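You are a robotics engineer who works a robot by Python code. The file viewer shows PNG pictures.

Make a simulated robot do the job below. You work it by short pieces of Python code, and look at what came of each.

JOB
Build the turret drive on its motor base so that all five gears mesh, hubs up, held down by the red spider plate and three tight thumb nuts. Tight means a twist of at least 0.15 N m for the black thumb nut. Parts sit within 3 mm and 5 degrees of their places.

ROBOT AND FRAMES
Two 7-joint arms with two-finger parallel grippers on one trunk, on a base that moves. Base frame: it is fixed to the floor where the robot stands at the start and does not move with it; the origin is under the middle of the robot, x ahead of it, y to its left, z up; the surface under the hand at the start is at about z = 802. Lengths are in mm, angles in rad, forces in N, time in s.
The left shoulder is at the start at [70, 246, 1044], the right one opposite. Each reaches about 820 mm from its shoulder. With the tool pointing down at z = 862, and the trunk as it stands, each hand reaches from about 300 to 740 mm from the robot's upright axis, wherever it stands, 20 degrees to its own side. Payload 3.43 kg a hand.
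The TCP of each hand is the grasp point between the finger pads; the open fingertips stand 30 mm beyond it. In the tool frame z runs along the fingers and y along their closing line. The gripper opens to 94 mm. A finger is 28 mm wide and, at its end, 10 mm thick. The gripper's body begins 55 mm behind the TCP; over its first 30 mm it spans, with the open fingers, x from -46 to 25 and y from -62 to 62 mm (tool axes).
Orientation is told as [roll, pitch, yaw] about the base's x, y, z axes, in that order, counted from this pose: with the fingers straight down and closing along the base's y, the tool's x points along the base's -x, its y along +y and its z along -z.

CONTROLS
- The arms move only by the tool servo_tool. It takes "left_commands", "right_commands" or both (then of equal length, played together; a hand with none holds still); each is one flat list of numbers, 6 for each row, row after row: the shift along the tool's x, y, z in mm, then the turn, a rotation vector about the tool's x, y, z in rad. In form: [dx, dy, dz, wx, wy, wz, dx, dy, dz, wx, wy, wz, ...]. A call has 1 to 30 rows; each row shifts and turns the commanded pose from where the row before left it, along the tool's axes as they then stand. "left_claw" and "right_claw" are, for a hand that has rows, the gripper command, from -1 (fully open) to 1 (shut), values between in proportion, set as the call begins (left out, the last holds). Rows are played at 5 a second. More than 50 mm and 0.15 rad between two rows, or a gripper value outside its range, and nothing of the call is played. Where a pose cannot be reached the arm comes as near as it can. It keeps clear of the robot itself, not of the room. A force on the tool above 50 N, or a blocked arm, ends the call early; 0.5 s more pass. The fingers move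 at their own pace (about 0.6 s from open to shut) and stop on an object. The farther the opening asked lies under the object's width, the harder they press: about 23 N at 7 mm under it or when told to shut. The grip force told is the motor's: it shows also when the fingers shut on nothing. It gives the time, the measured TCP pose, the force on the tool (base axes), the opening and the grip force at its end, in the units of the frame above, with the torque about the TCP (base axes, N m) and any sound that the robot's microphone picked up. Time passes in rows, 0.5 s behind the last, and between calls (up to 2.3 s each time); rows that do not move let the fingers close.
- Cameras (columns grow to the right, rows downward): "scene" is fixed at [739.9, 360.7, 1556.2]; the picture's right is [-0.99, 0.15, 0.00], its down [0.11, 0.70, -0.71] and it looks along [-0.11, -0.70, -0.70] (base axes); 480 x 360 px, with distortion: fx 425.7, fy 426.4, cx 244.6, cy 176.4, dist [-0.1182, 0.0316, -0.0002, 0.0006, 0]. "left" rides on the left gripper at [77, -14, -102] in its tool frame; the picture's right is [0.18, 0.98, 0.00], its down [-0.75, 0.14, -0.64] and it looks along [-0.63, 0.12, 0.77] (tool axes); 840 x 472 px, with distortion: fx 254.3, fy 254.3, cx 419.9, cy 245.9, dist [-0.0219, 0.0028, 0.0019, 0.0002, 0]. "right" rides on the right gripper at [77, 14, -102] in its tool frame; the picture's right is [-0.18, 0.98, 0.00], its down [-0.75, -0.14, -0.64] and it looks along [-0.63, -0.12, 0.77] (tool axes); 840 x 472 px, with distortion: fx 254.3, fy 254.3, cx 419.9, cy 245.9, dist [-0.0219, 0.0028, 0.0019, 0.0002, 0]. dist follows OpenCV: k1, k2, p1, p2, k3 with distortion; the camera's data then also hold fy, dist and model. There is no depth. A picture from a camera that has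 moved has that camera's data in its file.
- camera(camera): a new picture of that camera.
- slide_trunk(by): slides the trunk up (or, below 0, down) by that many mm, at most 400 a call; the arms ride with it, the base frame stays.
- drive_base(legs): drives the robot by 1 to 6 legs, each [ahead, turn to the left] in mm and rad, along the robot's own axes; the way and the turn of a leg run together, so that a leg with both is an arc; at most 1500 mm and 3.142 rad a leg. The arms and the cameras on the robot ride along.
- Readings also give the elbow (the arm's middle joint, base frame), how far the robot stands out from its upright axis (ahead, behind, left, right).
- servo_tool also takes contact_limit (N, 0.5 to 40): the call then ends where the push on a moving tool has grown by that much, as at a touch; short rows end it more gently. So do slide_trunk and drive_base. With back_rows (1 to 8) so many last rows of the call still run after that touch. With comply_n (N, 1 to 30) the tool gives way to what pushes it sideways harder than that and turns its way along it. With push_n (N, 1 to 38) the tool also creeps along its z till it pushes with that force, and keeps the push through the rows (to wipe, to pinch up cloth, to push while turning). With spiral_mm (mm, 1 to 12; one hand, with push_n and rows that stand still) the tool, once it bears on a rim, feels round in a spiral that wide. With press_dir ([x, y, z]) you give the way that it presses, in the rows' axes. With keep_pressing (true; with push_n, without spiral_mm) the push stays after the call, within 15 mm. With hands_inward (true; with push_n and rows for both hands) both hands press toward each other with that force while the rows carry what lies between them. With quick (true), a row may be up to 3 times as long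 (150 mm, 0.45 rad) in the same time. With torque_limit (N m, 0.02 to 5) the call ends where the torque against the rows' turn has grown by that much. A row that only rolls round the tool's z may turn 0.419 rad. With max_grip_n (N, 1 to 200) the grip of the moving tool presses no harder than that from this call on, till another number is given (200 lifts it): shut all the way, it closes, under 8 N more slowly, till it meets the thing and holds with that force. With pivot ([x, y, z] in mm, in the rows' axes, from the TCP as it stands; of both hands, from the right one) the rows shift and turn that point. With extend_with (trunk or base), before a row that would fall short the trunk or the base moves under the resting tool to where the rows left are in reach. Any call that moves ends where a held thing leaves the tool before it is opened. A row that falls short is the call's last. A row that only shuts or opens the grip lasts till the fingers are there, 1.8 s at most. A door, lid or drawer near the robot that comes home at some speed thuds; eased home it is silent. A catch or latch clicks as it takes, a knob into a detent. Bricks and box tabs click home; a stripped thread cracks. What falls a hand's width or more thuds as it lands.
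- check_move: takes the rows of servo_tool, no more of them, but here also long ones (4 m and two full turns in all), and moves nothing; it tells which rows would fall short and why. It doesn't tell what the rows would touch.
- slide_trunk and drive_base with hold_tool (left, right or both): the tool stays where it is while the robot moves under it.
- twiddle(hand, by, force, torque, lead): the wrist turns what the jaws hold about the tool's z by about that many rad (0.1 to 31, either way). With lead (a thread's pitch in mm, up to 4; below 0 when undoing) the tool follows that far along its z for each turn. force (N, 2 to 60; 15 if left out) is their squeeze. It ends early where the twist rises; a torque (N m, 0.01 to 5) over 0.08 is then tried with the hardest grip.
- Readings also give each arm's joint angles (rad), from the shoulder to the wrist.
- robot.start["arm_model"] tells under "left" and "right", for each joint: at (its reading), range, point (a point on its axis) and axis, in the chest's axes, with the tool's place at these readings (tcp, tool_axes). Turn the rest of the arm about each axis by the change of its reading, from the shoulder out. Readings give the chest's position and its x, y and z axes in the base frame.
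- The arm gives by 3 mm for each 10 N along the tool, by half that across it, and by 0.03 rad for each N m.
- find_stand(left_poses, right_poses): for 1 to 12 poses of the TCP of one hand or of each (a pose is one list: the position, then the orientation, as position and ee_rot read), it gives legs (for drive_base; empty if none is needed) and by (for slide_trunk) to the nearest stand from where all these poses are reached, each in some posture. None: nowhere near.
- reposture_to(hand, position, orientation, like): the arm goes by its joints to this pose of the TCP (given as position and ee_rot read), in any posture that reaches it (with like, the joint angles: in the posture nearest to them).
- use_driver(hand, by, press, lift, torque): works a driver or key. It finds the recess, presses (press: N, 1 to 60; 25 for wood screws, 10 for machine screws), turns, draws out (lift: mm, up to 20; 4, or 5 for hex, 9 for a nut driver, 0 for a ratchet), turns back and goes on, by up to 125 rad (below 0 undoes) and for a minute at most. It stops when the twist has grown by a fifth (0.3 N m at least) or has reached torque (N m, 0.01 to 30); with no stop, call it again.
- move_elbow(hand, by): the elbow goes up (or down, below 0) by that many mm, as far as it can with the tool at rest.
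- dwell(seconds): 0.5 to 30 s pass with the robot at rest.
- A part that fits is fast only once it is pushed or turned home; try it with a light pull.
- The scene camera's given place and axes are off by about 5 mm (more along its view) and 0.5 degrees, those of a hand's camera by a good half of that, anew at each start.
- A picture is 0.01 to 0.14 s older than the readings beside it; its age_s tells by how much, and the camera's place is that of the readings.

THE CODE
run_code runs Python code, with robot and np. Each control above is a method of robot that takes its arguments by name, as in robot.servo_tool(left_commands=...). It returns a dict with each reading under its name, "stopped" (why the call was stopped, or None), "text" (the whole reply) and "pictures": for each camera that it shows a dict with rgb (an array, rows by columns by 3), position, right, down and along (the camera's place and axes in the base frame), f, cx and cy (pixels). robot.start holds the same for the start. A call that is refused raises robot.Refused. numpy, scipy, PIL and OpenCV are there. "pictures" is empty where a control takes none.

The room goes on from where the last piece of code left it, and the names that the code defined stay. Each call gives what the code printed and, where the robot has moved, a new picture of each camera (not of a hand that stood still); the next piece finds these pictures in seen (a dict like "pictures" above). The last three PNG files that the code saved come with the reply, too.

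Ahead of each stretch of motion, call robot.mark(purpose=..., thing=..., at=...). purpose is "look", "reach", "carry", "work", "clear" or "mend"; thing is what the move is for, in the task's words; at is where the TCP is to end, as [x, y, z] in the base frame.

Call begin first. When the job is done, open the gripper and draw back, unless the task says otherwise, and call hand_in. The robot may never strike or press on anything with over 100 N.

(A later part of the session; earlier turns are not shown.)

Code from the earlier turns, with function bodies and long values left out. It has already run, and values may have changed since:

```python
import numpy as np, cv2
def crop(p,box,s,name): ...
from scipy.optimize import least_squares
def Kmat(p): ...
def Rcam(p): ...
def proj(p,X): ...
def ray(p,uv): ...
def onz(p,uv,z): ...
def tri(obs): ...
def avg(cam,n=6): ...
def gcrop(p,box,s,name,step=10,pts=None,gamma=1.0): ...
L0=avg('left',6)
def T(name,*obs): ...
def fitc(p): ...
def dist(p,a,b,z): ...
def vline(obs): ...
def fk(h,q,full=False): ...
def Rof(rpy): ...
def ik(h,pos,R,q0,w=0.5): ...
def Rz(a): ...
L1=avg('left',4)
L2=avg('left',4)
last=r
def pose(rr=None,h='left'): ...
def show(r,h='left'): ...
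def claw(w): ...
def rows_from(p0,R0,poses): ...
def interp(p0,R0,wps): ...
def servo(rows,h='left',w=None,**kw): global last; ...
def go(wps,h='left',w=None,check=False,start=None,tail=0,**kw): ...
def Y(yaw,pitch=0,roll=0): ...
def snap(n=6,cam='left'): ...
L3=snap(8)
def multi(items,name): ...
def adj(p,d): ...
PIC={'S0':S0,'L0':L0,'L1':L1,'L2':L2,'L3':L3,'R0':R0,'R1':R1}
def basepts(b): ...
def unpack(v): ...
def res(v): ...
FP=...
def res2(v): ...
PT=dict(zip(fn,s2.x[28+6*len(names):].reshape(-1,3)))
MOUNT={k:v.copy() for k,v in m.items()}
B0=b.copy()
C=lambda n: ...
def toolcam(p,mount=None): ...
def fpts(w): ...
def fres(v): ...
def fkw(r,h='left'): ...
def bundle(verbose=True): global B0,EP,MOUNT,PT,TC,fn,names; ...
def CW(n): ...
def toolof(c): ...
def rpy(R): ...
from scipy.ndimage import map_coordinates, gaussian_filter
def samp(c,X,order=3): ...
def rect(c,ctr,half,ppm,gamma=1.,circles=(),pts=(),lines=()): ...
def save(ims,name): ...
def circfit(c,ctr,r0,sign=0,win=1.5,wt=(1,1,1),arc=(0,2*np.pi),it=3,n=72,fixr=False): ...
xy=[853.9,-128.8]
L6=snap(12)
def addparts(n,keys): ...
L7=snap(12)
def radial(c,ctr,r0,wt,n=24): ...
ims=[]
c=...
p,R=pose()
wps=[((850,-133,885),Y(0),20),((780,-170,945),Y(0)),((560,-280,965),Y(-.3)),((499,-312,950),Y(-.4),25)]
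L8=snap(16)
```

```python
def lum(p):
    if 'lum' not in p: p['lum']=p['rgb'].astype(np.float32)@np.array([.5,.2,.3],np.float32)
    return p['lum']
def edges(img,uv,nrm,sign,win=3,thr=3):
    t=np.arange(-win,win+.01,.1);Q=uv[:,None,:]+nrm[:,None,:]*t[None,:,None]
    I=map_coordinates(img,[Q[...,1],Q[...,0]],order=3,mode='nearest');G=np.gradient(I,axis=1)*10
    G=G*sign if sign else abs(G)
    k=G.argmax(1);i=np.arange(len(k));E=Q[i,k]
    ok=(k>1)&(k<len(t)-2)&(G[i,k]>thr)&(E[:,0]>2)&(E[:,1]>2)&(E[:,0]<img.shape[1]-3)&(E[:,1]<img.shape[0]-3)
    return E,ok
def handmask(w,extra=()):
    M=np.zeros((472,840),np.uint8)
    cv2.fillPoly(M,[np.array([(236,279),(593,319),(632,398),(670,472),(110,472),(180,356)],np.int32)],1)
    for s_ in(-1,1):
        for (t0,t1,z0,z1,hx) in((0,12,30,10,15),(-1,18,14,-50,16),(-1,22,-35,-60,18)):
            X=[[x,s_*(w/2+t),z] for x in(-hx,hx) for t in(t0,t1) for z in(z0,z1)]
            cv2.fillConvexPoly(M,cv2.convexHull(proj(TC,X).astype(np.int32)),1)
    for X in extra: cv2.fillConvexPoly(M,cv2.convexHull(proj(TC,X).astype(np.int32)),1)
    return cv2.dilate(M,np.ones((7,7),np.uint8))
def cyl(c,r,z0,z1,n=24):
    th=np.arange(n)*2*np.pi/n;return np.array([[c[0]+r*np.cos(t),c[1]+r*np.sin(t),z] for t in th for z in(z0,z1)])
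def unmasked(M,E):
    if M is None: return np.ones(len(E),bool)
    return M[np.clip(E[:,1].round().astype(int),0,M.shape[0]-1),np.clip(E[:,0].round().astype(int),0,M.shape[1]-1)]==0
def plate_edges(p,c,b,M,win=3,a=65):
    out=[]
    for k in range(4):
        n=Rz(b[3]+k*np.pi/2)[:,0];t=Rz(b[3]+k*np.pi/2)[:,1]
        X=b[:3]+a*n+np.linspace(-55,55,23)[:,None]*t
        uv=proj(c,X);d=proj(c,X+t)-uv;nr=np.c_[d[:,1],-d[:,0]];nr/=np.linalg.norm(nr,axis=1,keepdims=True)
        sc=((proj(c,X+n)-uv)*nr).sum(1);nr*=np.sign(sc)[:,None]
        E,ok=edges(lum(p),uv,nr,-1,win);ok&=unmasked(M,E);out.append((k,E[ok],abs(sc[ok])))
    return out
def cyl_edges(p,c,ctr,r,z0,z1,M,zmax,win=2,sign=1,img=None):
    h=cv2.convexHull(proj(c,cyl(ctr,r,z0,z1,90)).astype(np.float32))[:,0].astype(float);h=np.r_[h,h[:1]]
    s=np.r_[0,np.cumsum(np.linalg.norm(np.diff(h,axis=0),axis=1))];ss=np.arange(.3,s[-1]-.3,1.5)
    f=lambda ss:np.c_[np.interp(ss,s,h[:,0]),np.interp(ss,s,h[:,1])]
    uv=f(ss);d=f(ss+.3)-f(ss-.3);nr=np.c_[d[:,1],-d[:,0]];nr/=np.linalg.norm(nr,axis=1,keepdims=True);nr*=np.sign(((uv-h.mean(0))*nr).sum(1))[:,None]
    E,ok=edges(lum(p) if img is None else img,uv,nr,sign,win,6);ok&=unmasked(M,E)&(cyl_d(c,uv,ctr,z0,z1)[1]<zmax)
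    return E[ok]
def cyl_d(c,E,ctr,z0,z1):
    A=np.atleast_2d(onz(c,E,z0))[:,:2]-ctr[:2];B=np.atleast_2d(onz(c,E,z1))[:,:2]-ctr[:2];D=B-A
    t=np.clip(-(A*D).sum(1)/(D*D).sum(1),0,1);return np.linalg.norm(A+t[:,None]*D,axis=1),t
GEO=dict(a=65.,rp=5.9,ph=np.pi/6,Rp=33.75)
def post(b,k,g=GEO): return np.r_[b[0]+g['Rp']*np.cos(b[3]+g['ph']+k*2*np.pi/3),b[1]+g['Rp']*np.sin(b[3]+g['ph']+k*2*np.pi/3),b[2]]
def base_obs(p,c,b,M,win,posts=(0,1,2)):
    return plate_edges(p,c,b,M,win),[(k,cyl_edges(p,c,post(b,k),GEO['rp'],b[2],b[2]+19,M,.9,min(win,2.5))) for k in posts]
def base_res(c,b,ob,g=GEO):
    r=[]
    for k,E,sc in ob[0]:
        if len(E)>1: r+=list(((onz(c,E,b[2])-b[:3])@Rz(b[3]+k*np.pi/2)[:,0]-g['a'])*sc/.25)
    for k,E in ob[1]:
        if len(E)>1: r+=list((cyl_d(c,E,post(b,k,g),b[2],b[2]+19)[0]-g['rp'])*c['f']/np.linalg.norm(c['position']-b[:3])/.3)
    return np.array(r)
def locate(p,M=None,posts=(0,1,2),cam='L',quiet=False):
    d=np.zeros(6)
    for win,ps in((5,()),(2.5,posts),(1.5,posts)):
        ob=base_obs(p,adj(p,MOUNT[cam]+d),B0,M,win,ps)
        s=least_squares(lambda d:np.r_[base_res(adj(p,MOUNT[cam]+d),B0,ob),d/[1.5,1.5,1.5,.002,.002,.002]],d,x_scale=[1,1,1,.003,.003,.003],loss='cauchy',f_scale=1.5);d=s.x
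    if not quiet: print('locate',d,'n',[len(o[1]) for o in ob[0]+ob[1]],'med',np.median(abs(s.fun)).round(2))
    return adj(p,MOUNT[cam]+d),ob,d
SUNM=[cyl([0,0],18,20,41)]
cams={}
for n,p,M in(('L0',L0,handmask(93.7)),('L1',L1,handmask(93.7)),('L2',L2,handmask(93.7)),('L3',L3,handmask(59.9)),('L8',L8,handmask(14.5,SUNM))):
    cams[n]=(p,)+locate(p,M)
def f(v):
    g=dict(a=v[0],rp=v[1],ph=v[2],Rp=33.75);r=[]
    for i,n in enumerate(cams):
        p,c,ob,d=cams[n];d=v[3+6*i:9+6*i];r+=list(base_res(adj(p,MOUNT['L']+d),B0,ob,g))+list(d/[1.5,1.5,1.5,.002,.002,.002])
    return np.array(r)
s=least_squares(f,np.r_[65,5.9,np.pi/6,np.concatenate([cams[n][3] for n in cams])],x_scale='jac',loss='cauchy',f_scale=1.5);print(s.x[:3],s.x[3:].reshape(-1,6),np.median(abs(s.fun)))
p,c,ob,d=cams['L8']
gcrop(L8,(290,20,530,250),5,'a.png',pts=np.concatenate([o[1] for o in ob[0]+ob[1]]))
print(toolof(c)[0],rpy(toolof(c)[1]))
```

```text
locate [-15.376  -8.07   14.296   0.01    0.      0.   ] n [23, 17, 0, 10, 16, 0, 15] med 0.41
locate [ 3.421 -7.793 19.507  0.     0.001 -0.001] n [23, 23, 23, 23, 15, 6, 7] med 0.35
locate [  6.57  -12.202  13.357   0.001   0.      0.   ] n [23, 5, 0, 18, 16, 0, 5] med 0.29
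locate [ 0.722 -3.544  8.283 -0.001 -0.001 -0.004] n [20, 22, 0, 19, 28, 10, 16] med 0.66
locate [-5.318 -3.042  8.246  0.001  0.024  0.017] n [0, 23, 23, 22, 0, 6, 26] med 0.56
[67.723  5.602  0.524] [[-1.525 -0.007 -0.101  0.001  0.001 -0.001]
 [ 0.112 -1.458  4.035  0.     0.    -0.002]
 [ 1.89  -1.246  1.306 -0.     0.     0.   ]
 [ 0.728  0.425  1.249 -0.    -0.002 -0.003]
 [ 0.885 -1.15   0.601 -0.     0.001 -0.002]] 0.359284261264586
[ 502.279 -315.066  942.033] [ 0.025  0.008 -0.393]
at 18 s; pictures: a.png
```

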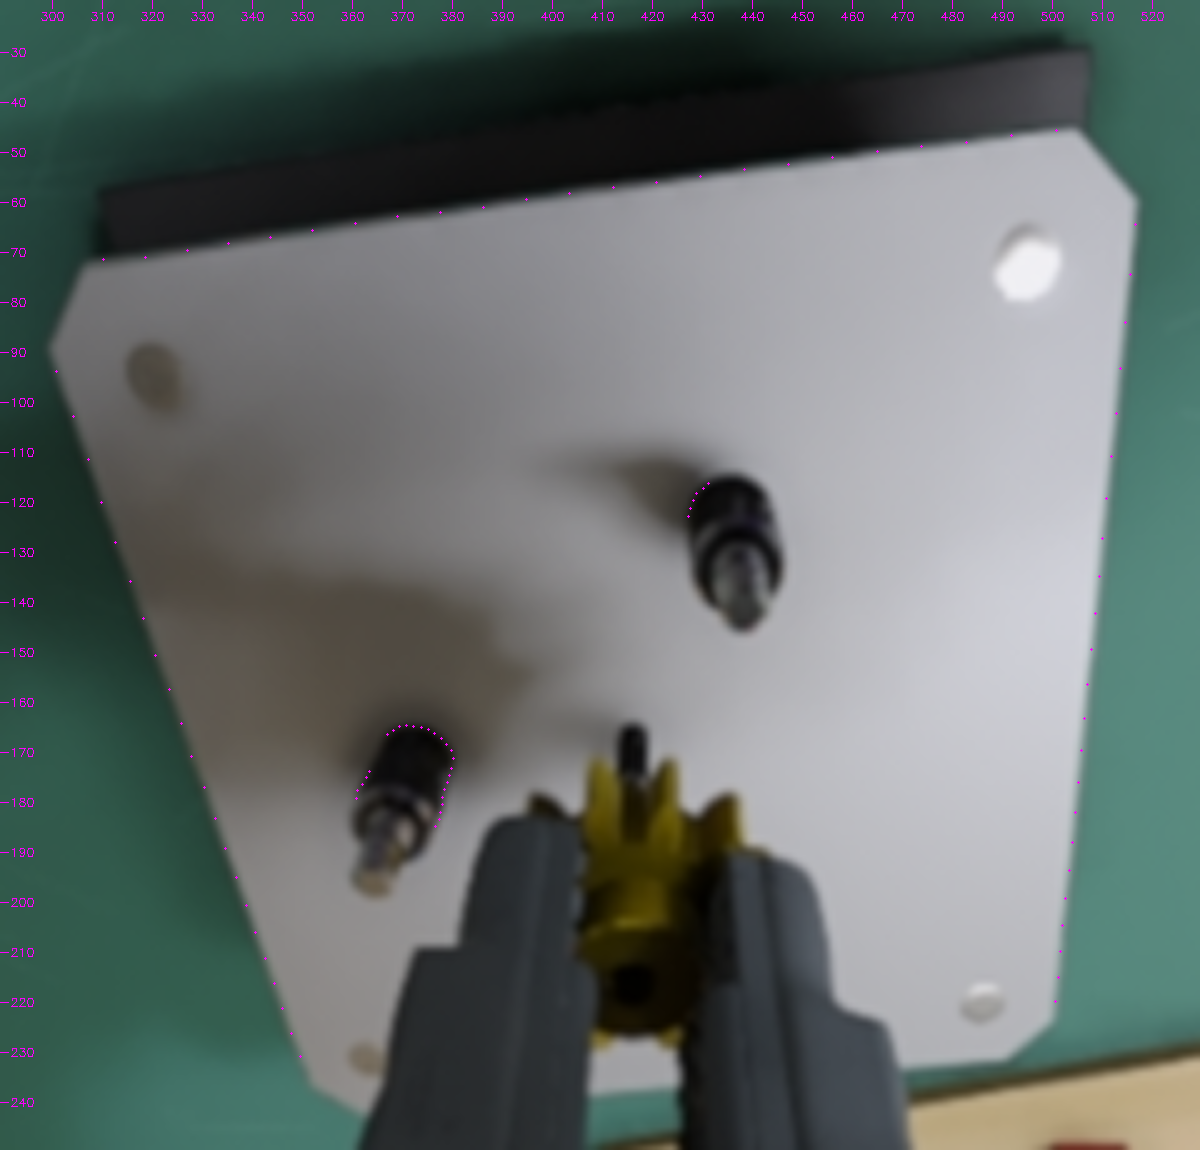

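```python
GEO.update(a=67.8,rp=5.7)
def base_obs(p,c,b,M,win,posts=(0,1,2)):
    return plate_edges(p,c,b,M,win,GEO['a']),[(k,cyl_edges(p,c,post(b,k),GEO['rp'],b[2],b[2]+19,M,.9,min(win,2.5))) for k in posts]
for n,p,M in(('L0',L0,handmask(93.7)),('L1',L1,handmask(93.7)),('L2',L2,handmask(93.7)),('L3',L3,handmask(59.9)),('L8',L8,handmask(14.5,SUNM))):
    cams[n]=(p,)+locate(p,M)
s=least_squares(f,np.r_[67.8,5.7,np.pi/6,np.concatenate([cams[n][3] for n in cams])],x_scale='jac',loss='cauchy',f_scale=1.5);print(s.x[:3],s.x[3:].reshape(-1,6),np.median(abs(s.fun)))
GEO.update(a=s.x[0],rp=s.x[1])
ims=[]
for i,n in enumerate(cams):
    c=adj(cams[n][0],MOUNT['L']+s.x[3+6*i:9+6*i]);cams[n]=(cams[n][0],c)+cams[n][2:]
    if n in('L0','L3','L8'): ims.append(rect(c,B0[:3],11,20,.7,circles=[(B0[0],B0[1],2.5)]))
save(ims,'a.png')
c=cams['L8'][1];print(toolof(c)[0],rpy(toolof(c)[1]))
c3=cams['L3'][1]
save([rect(c3,post(B0,k),14,15,.7,circles=[(*post(B0,k)[:2],GEO['rp'])]) for k in range(3)],'b.png')
def TCp(p):
    q=dict(TC);q['rgb']=p['rgb'];return q
t=TCp(L8)
print(onz(t,(416.3,216.3),20))
ctr,rr,er=circfit(t,onz(t,(416.3,216.3),20),2.6,1,1,wt=(1,1,0));print(ctr,rr,er)
save([rect(t,ctr,10,22,.5,circles=[(*ctr[:2],8)]),rect(t,ctr+[0,0,10],20,11,.6,circles=[(*ctr[:2],17.5),(*ctr[:2],8)]),rect(t,ctr+[0,0,20.5],20,11,.6,circles=[(*ctr[:2],17.5)])],'c.png')
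```

```text
locate [-1.441 -0.029 -0.091  0.001  0.001 -0.001] n [23, 17, 0, 9, 26, 0, 15] med 0.38
locate [-0.025 -1.205  3.635  0.001  0.    -0.001] n [23, 23, 23, 23, 14, 14, 13] med 0.41
locate [ 1.554 -0.921  1.004 -0.     0.     0.   ] n [23, 5, 0, 19, 19, 0, 16] med 0.4
locate [ 0.715  0.071  0.741 -0.002 -0.003 -0.002] n [20, 22, 0, 19, 26, 21, 24] med 0.4
locate [ 0.986 -1.204  0.421 -0.     0.    -0.002] n [1, 23, 23, 23, 0, 26, 28] med 0.37
[67.856  5.629  0.525] [[-1.146  0.115 -0.331  0.001  0.001 -0.001]
 [-0.085 -1.09   3.308  0.001  0.    -0.001]
 [ 1.464 -0.705  0.774 -0.001  0.     0.   ]
 [ 0.804  0.387  0.759 -0.001 -0.003 -0.003]
 [ 0.957 -1.108  0.251 -0.     0.    -0.003]] 0.4002507787316124
[ 499.581 -311.119  949.561] [-0.004  0.001 -0.394]
[ 1.037 -0.054 20.   ]
[ 0.809 -0.327 20.   ] 2.7037530476880476 0.10880911791090142
at 18 s; pictures: a.png, b.png, c.png
```

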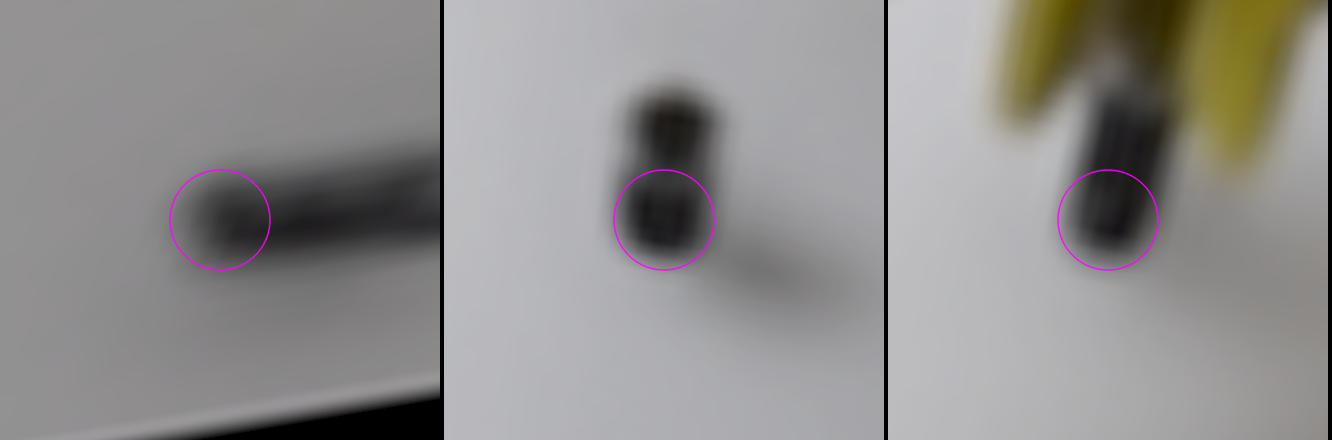

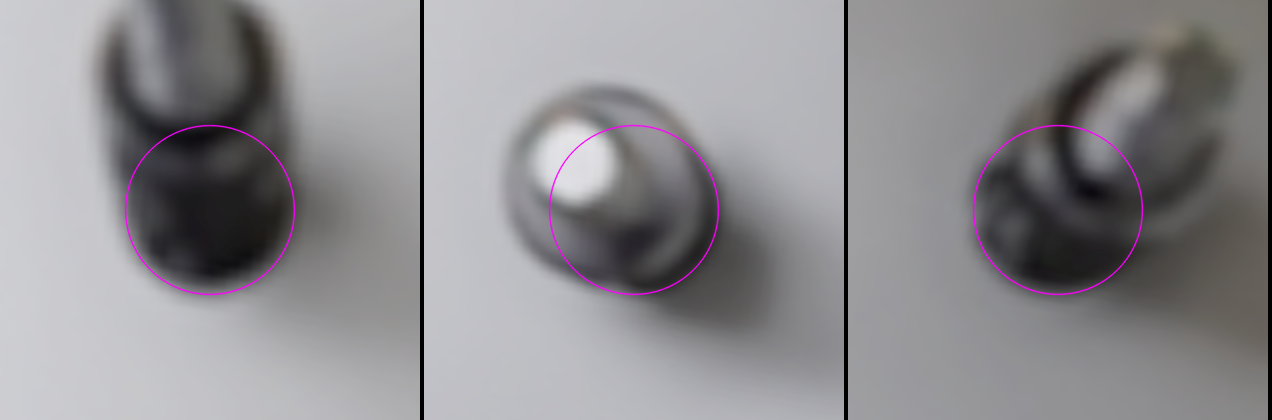

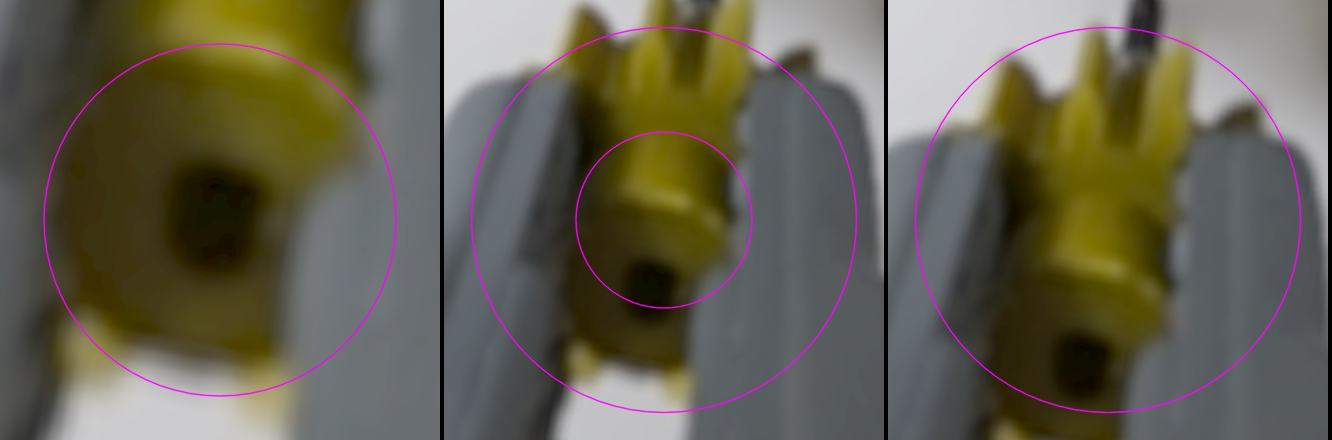

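```python
def aim(obj_t,world,R): return np.array(world,float)-R@np.array(obj_t,float)
sun_t=np.array([0.8,-0.1,41.])
Rg=Y(-0.1);tg=aim(sun_t,B0[:3]+[0,0,17.7+3.5],Rg)
robot.mark(purpose='carry',thing='yellow sun gear',at=tg.round().tolist())
go([(tg,Rg,8)],start=toolof(c),tail=2)
L9=snap(10);c,ob,d=locate(L9,handmask(14.5,SUNM))
p,R=toolof(c);print(p,rpy(R),'gear bottom rel',p+R@sun_t-B0[:3])
gcrop(L9,(290,40,560,270),4.5,'a.png',pts=np.concatenate([o[1] for o in ob[0]+ob[1]]))
```

```text
t 19.7 pos [499.6, -313.3, 926.8] rot [0.0, 0.004, -0.106] F [0.2, 0.5, 0.1] T [-0.02, 0.0, 0.02] w 14.5 g 22.5 stop None
   | left_mean force: [0.18, 0.04, -0.53]
   | right_mean force: [0.08, -0.11, -0.4]
   | left joints allow a turn about the tool's z of: [6.109, -1.92]
locate [ 1.511 -1.354 -0.138 -0.    -0.003 -0.002] n [4, 22, 23, 23, 0, 31, 31] med 0.43
[ 498.759 -311.976  925.542] [-0.003  0.003 -0.106] gear bottom rel [-0.668 -0.12  23.24 ]
at 20 s; pictures: scene, left, a.png
```

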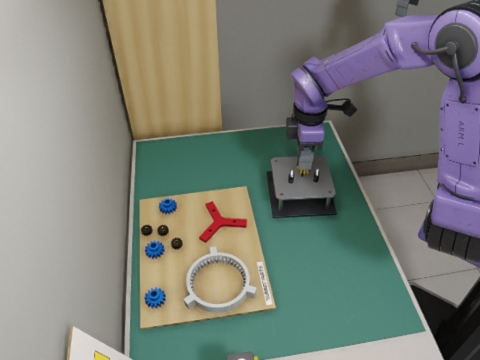

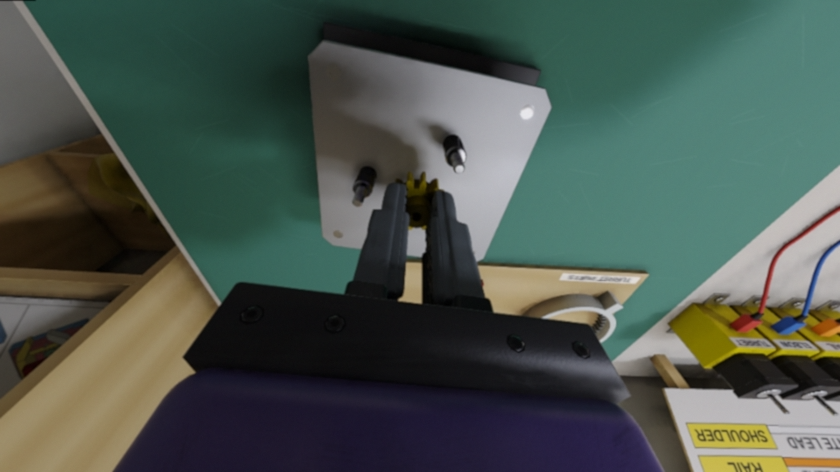

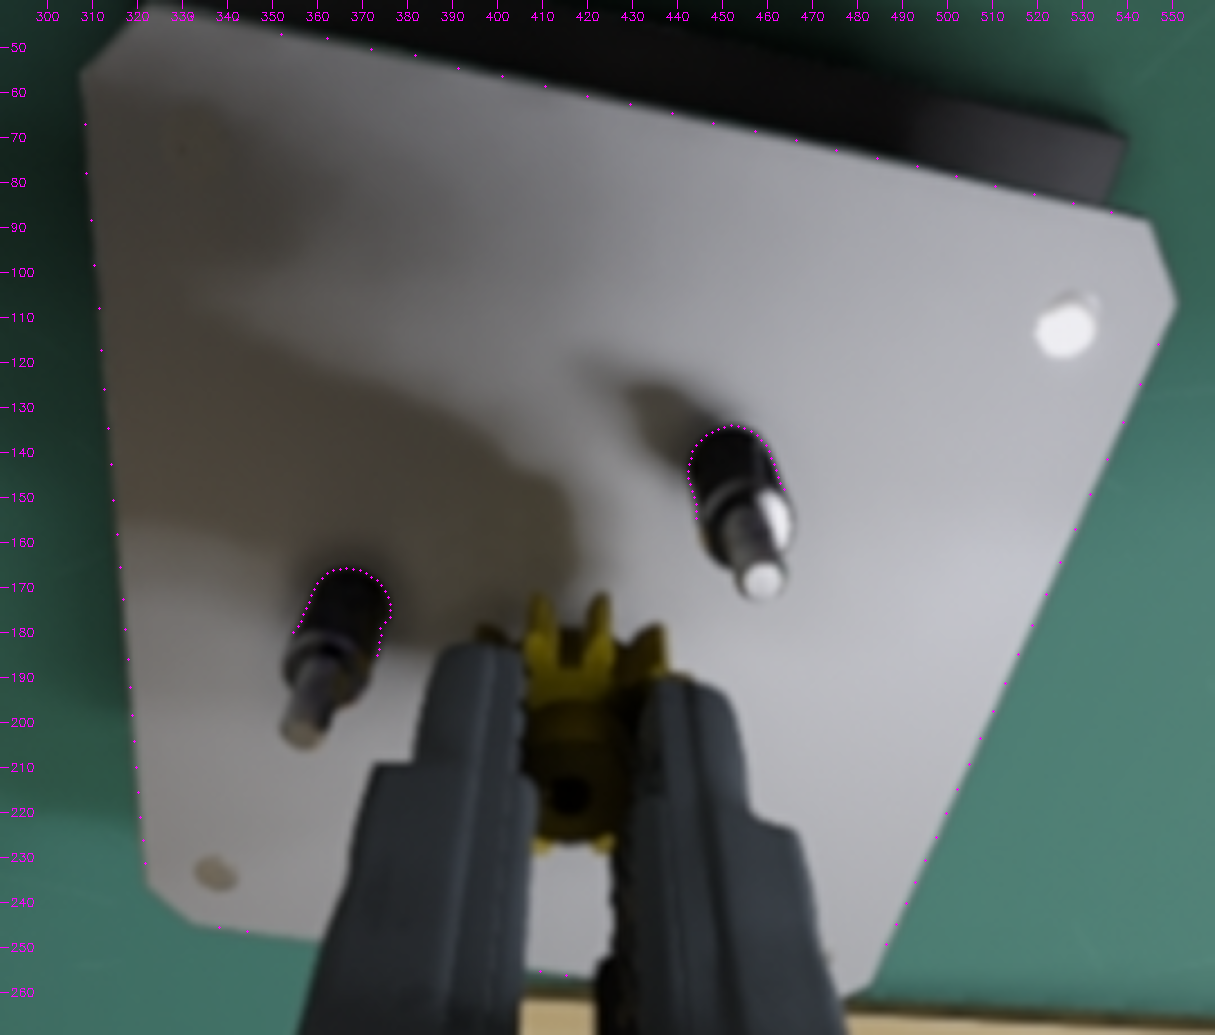

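```python
def rel(steps,h='left',w=None,tail=0,**kw):
    "steps: (world shift, yaw turn, n rows)"
    p,R=pose(None,h);p0,R0=p,R;ps=[]
    for d,yw,n in steps:
        for i in range(n):
            p=p+np.array(d,float)/n;R=Rz(yw/n)@R;ps.append((p,R))
    return servo(rows_from(p0,R0,ps)+[0.]*6*tail,h,w,**kw)
robot.mark(purpose='carry',thing='yellow sun gear',at=[499,-312,902])
rel([((.65,.12,-3),0,2),((0,0,-6),0,7),((0,0,-15.5),0,11)],contact_limit=5)
def chk(obj_t,M,posts=(0,1,2),box=(290,60,560,290),n=8):
    global Lx,cx,px,Rx
    Lx=snap(n);cx,ob,d=locate(Lx,M,posts)
    px,Rx=toolof(cx);print('tool',px,rpy(Rx),'obj rel base',px+Rx@obj_t-B0[:3])
    gcrop(Lx,box,4.5,'a.png',pts=np.concatenate([o[1] for o in ob[0]+ob[1]]),gamma=.7)
chk(sun_t,handmask(14.5,SUNM))
```

```text
t 24.0 pos [499.6, -314.2, 904.3] rot [-0.001, 0.002, -0.106] F [0.0, -0.9, 4.6] T [0.05, -0.05, 0.0] w 14.5 g 22.5 stop None
   | left joints allow a turn about the tool's z of: [6.109, -0.873]
locate [ 1.663 -1.158  1.079 -0.001 -0.003 -0.002] n [2, 22, 23, 23, 0, 38, 25] med 0.58
tool [ 499.274 -311.745  903.339] [-0.004  0.    -0.107] obj rel base [-0.037  0.04   1.034]
at 24 s; pictures: scene, left, a.png
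```

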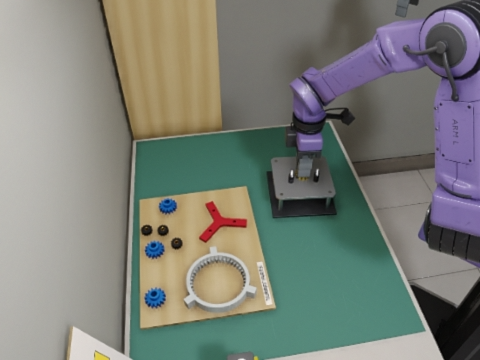

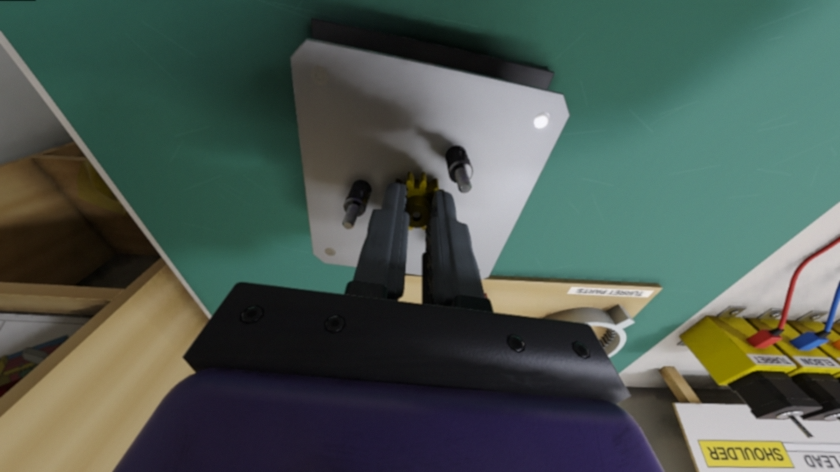

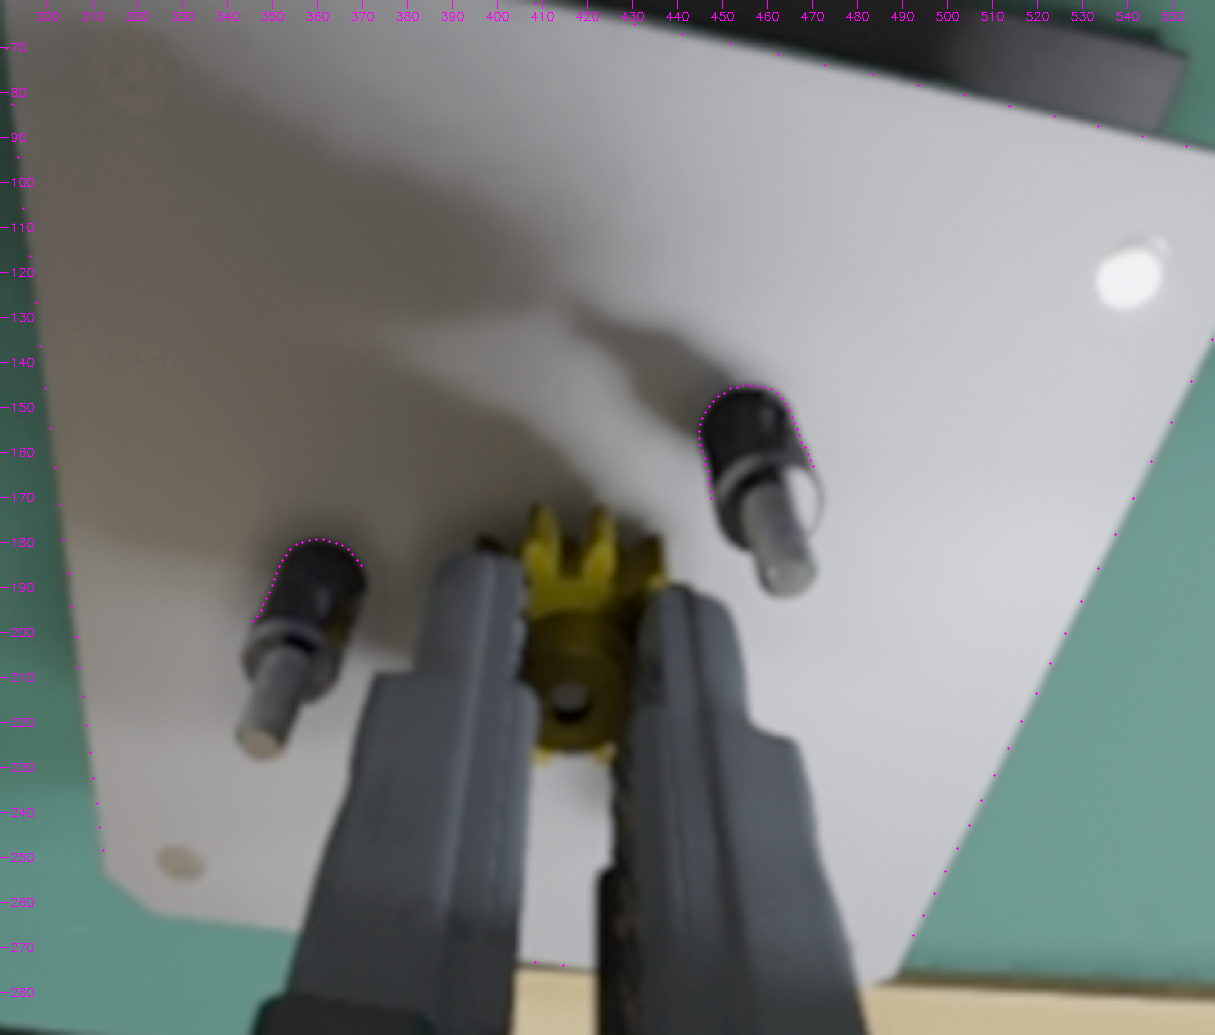

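```python
L10=Lx;c10=cx
robot.mark(purpose='work',thing='yellow sun gear',at=[499,-312,903])
rel([((0,0,-2),0,2)],tail=2)
chk(sun_t,handmask(14.5,SUNM))
```

```text
t 24.9 pos [499.5, -314.2, 904.2] rot [-0.003, 0.0, -0.108] F [-0.1, -0.4, 9.6] T [-0.01, -0.01, -0.02] w 14.5 g 22.9 stop None
   | left_mean force: [0.63, -0.7, 10.1]
   | right_mean force: [0.74, -0.18, -0.59]
   | left joints allow a turn about the tool's z of: [6.109, -0.873]
locate [ 1.201 -0.534  0.019 -0.001 -0.003 -0.003] n [2, 22, 22, 23, 0, 38, 25] med 0.52
tool [ 499.238 -311.765  903.26 ] [-0.006  0.    -0.108] obj rel base [-0.065 -0.046  0.956]
at 25 s; pictures: scene, a.png
```

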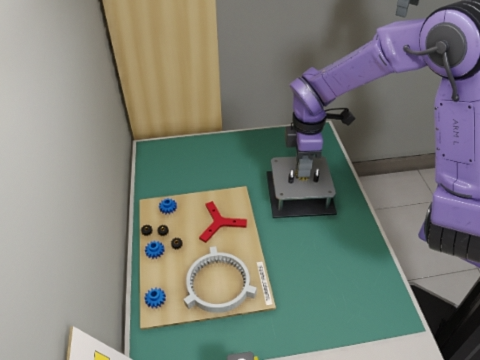

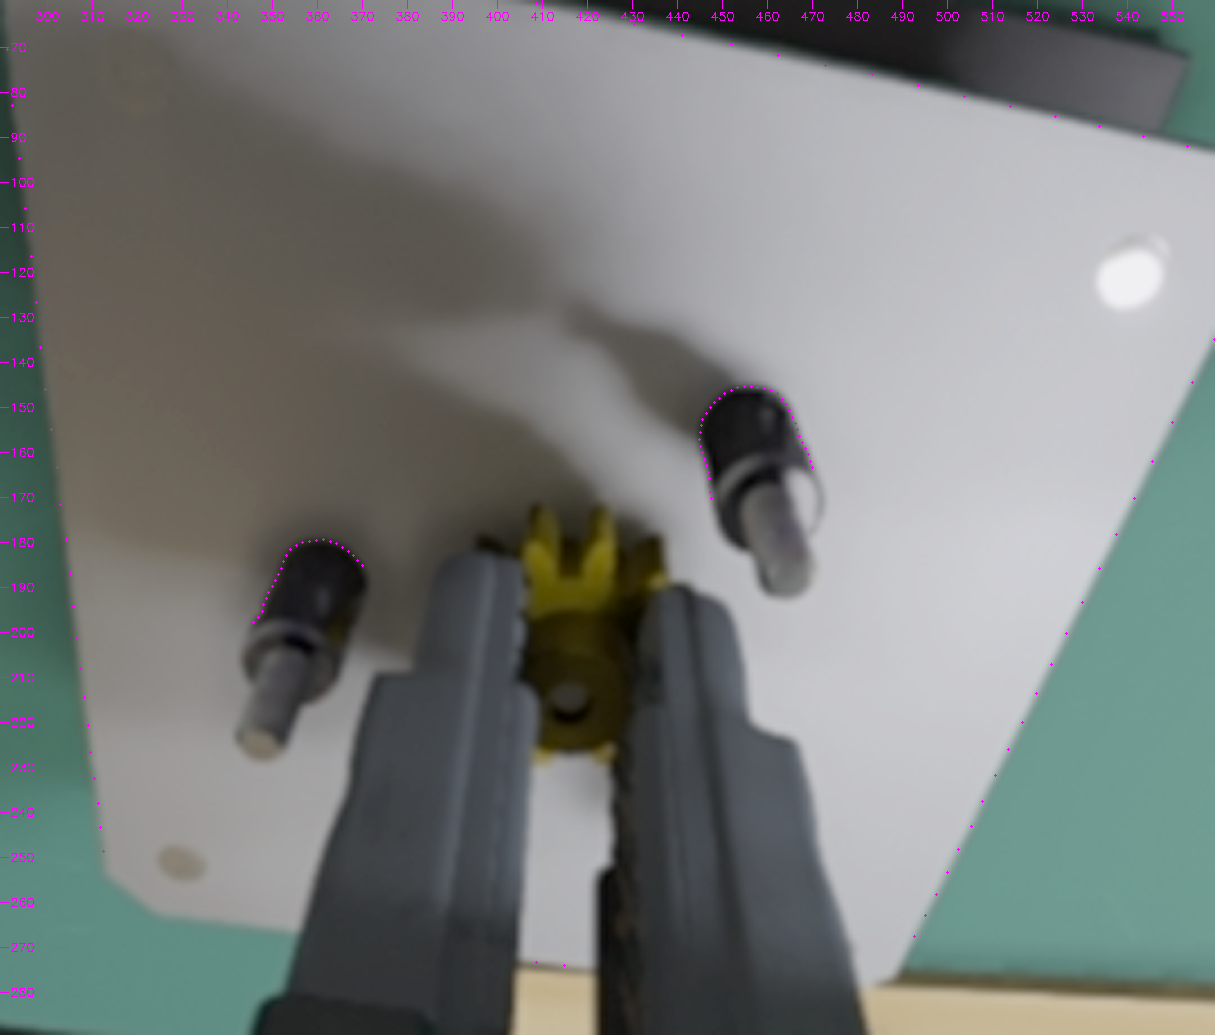

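```python
robot.mark(purpose='clear',thing='yellow sun gear',at=[499,-312,945])
rel([((0,0,3.5),0,1),((0,0,2),0,1),((0,0,40),0,2)],w=19)
L11=snap(8);c11,ob,d=locate(L11,handmask(19,[cyl([0,0],18,60,85)]))
p,R=toolof(c11);print(p,rpy(R))
tg=np.r_[PT['blue1'][:2],872]
robot.mark(purpose='reach',thing='blue planet gear',at=tg.round().tolist())
go([((560,-311,955),Y(-.08)),((780,-309,915),Y(0)),(tg+[-5,0,12],Y(0),25),(tg,Y(0),10)],start=(p,R),w=26,tail=1)
L12=snap(10)
def part_in_tool(p,k,z=None):
    "locate part k from picture p; gives world point, tool pose"
    c=adj(p,MOUNT['L']);r0,wt={'s':(2.6,(1,1,0)),'b':(6.1,(0,1,1)),'n':(3.1,(1,1,0))}[k[0]]
    ctr,rr,er=circfit(c,PT[k],r0,1,2.2,wt=wt,it=2,fixr=True);ctr,rr,er=circfit(c,ctr,r0,1,1,wt=wt,it=2)
    pp,R=toolof(c);print(k,ctr,round(rr,2),round(er,2),'tool',pp,rpy(R),'in tool',R.T@(ctr-pp))
    gcrop(p,(350,140,490,260),8,'a.png',pts=proj(c,cyl(ctr,rr,ctr[2],ctr[2])),gamma=.7)
    return ctr,(pp,R)
ctr,st=part_in_tool(L12,'blue1')
```

```text
t 26.3 pos [500.8, -311.5, 946.7] rot [-0.003, 0.0, -0.108] F [-0.5, -0.4, -0.6] T [0.04, 0.01, 0.02] w 18.6 g 0.0 stop None
   | left joints allow a turn about the tool's z of: [6.283, -1.745]
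locate [ 0.565  0.4   -0.194  0.     0.    -0.001] n [5, 20, 23, 23, 5, 28, 30] med 0.36
[ 499.648 -311.138  944.991] [-0.004 -0.001 -0.107]
t 29.2 pos [815.9, -309.5, 870.5] rot [0.005, 0.0, -0.001] F [0.7, 0.8, -0.1] T [0.02, 0.0, 0.0] w 25.9 g 0.0 stop None
   | left joints allow a turn about the tool's z of: [4.538, -2.094]
blue1 [ 817.508 -307.28   831.934] 6.24 0.1 tool [ 816.502 -307.474  870.701] [ 0.006  0.001 -0.001] in tool [-1.05  -0.038 38.766]
at 29 s; pictures: scene, left, a.png
```

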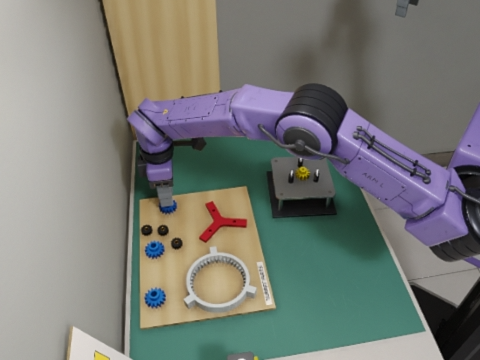

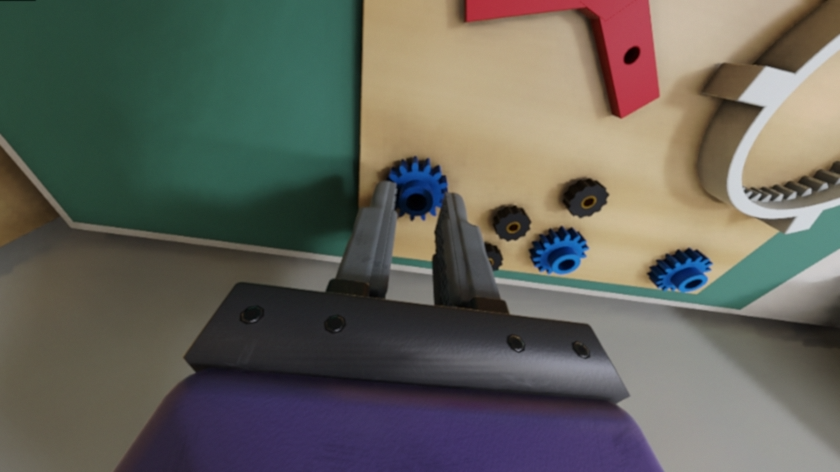

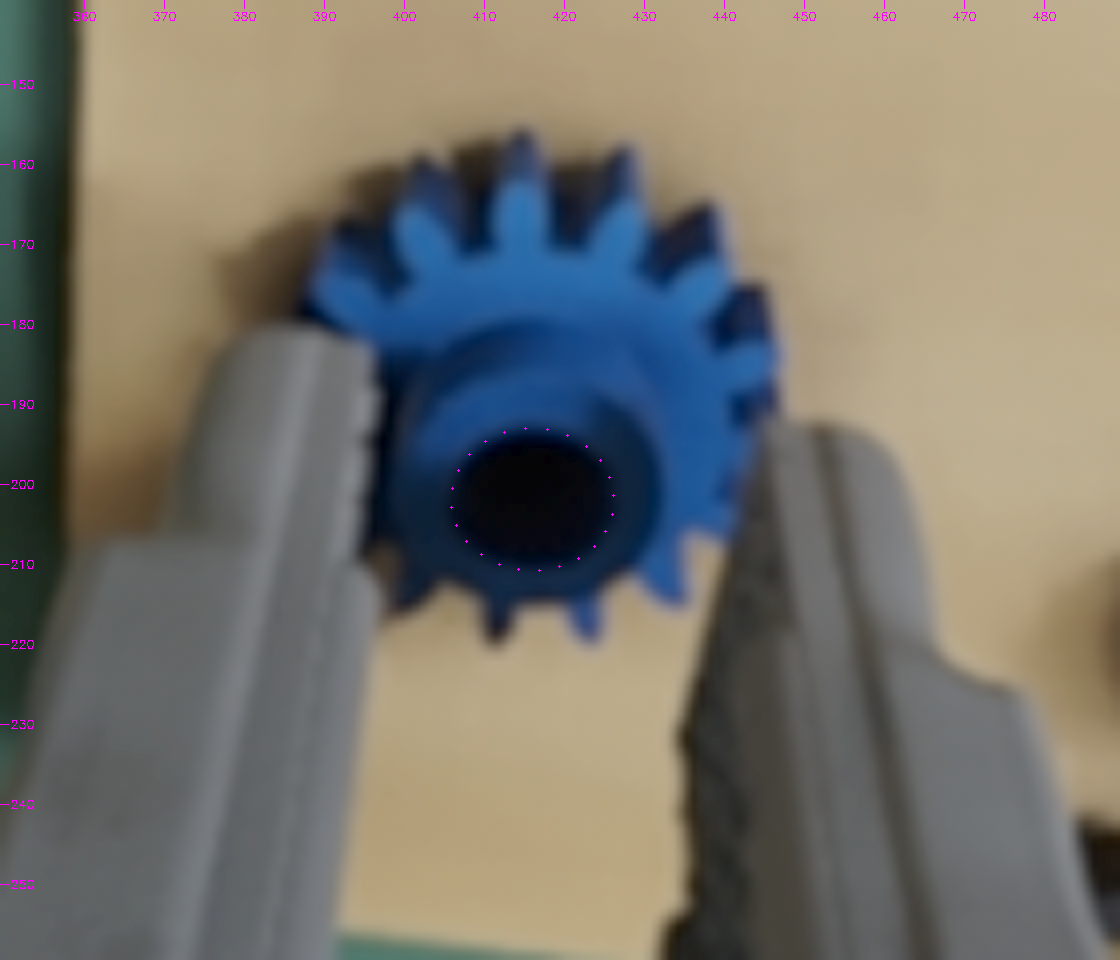

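```python
robot.mark(purpose='reach',thing='blue planet gear',at=[817,-307,853])
go([(np.r_[ctr[:2],858],Y(0),7),(np.r_[ctr[:2],853.3],Y(0),3)],start=st,contact_limit=4)
servo([0]*12,w=0)
L13=snap(10)
def phase(c,ctr,N,rads,wt,half=1.2,mid=None):
    if mid is None: d=c['position']-ctr;mid=np.arctan2(d[1],d[0])
    th=mid+np.linspace(-half,half,241);W=np.cos((th-mid)/half*np.pi/2)**2;out=[]
    for r_ in rads:
        I=samp(c,np.c_[ctr[0]+r_*np.cos(th),ctr[1]+r_*np.sin(th),np.full(len(th),ctr[2])])@np.array(wt,float)
        I=I-(I*W).sum()/W.sum();out.append((I*W*np.exp(1j*N*th)).sum()/W.sum())
    out=np.array(out);ph=np.angle(out.sum())/N
    print('phase deg',np.degrees(np.angle(out)/N).round(1),'amp',abs(out).round(1));return ph
def gearline(ctr,N,ph,internal=False):
    rp=1.25*N;o=[]
    prof=((-3,1.8),(-1,1.95),(0,1.7),(1.3,1.15),(2.3,.5))
    for k in range(N):
        a=ph+2*np.pi*k/N
        for dr,hw in [(d,-h) for d,h in prof]+list(prof[::-1]):
            r_=rp+(-dr if internal else dr);o.append((ctr[0]+r_*np.cos(a+hw/r_),ctr[1]+r_*np.sin(a+hw/r_)))
    return o
ZT=11.
sc=B0[:3]+[0,0,ZT+.5]
phs=phase(c11,sc,12,(13.5,14.5,15.5,16.3),(1,1,-1.5),1.0)
t=TCp(L13);pc,rr,er=circfit(t,[0,0,21.2],6.2,1,1.5,wt=(0,1,1));print(pc,rr,er)
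php=phase(t,pc+[0,0,10],15,(17.5,18.5,19.5,20),(-.5,1,.5),.7)
c12=adj(L12,MOUNT['L']);ph12=phase(c12,ctr-[0,0,10],15,(17.5,18.5,19.5,20),(-1,1,.5),1.2)
save([rect(c11,sc,22,10,.7,lines=[gearline(sc,12,phs)]),rect(t,pc+[0,0,10],24,9,.7,lines=[gearline(pc,15,php)]),rect(c12,ctr-[0,0,10],24,9,.7,lines=[gearline(ctr,15,ph12)])],'a.png')
```

```text
t 30.6 pos [818.6, -309.2, 854.3] rot [-0.004, 0.001, 0.007] F [0.6, -1.1, 0.8] T [-0.01, -0.02, -0.01] w 25.9 g 0.0 stop None
   | left joints allow a turn about the tool's z of: [4.538, -2.269]
t 31.4 pos [818.6, -309.2, 853.8] rot [-0.004, 0.001, 0.007] F [-0.4, 0.4, 0.6] T [0.0, -0.03, 0.02] w 19.5 g 23.4 stop None
   | left_mean force: [0.06, 0.07, 0.09]
   | right_mean force: [0.12, 0.2, 0.11]
   | left joints allow a turn about the tool's z of: [4.538, -2.269]
phase deg [-9.4 -9.3 -9.4 -9.5] amp [55.8 56.2 52.1 42.5]
[-0.276 -0.662 21.2  ] 6.356314754820392 0.24728828505173928
phase deg [-10.4 -10.4 -10.4 -10.3] amp [26.6 29.3 29.4 27.9]
phase deg [0.8 0.8 0.7 0.6] amp [26.5 28.6 28.  25.9]
at 31 s; pictures: scene, left, a.png
```

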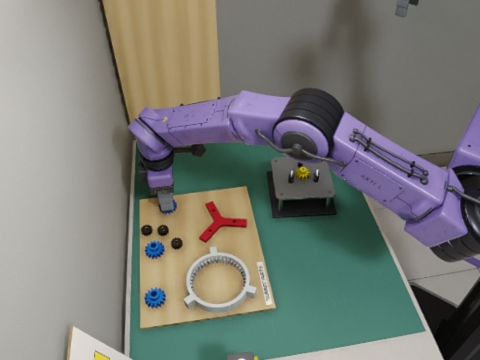

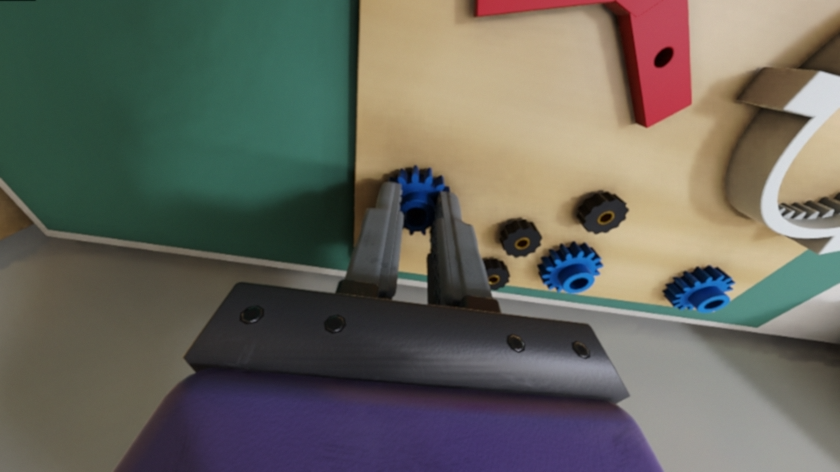

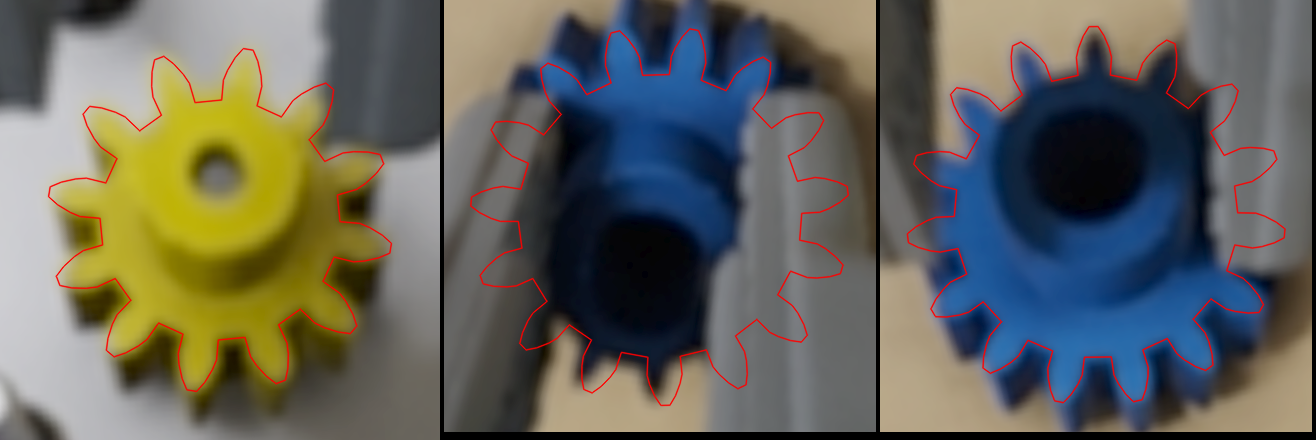

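```python
def held_planet(p,ztop):
    t=TCp(p)
    xs=[circfit(t,[0,-.1,ztop],6.2,1,1.8,wt=(0,1,1),arc=(-.6,np.pi+.3),it=3)]
    pc,rr,er=xs[0];print('bore',pc,rr,er);pc[1]=-.1
    al=phase(t,pc+[0,0,10],15,(17.5,18.5,19.5,20),(-.5,1,.5),.6)
    return pc+[0,0,20.7],al
def wrap(a,per): return (a+per/2)%per-per/2
def mesh_yaw(k,phs,al,near):
    psi=B0[3]+GEO['ph']+k*2*np.pi/3
    php=psi+np.pi-.8*(phs-psi)+np.pi/15
    return near+wrap(php-np.pi+al-near,2*np.pi/15)
pl_t,al=held_planet(L13,21.4);yw=mesh_yaw(0,phs,al,0.05);print(pl_t,np.degrees(al),yw)
Rg=Y(yw);tg=aim(pl_t,post(B0,0)+[0,0,44],Rg)
st=toolof(adj(L13,MOUNT['L']))
robot.mark(purpose='carry',thing='blue planet gear',at=tg.round().tolist())
go([(st[0]+[-2,0,30],Y(0),20),((760,-305,935),Y(0)),(tg+[35,0,16],Rg),(tg+[6,0,8],Rg,20),(tg,Rg,6)],start=st,tail=2)
PLM=[cyl([0,0],22,20,43)]
def plchk(k,posts,zs=11.3):
    global phs
    chk(pl_t,handmask(19.5,PLM),posts,box=(250,0,600,270))
    e=px+Rx@pl_t-post(B0,k);print('ERR',e);return e
e=plchk(0,(1,2))
phs=phase(cx,B0[:3]+[0,0,11.3],12,(13.5,14.5,15.5,16.3),(1,1,-1.5),1.0)
print(held_planet(Lx,21.4),mesh_yaw(0,phs,al,0.05))
```

```text
bore [-0.371 -0.636 21.4  ] 6.381794840887839 0.17249234219543164
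phase deg [ 11.9  11.9  12.  -11.9] amp [27.2 29.9 30.2 28.7]
[-0.371 -0.1   42.1  ] 11.95700151207615 0.06279492217331649
t 34.5 pos [529.0, -296.7, 949.1] rot [0.0, -0.003, 0.058] F [-0.4, -0.1, -0.5] T [0.02, 0.0, -0.01] w 19.5 g 22.5 stop None
   | left_mean force: [0.11, -0.09, -0.25]
   | right_mean force: [-0.17, 0.13, 0.23]
   | left joints allow a turn about the tool's z of: [6.283, -1.571]
locate [ 1.519 -1.393  0.209  0.001  0.    -0.002] n [8, 19, 9, 20, 25, 27] med 0.47
tool [ 527.648 -295.323  947.032] [-0.003 -0.002  0.059] obj rel base [29.635 16.462 43.627]
ERR [-1.074  2.46  43.627]
phase deg [-9.5 -9.5 -9.4 -9.5] amp [55.3 58.6 58.3 48.9]
bore [-0.138 -0.544 21.4  ] 6.2558086225195035 0.10051749538976962
phase deg [ 11.8  12.  -11.7 -11.3] amp [17.5 18.5 18.7 18.4]
(array([-0.138, -0.1  , 42.1  ]), np.float64(-0.20628483541065337)) 0.06403950955888581
at 35 s; pictures: scene, left, a.png
```

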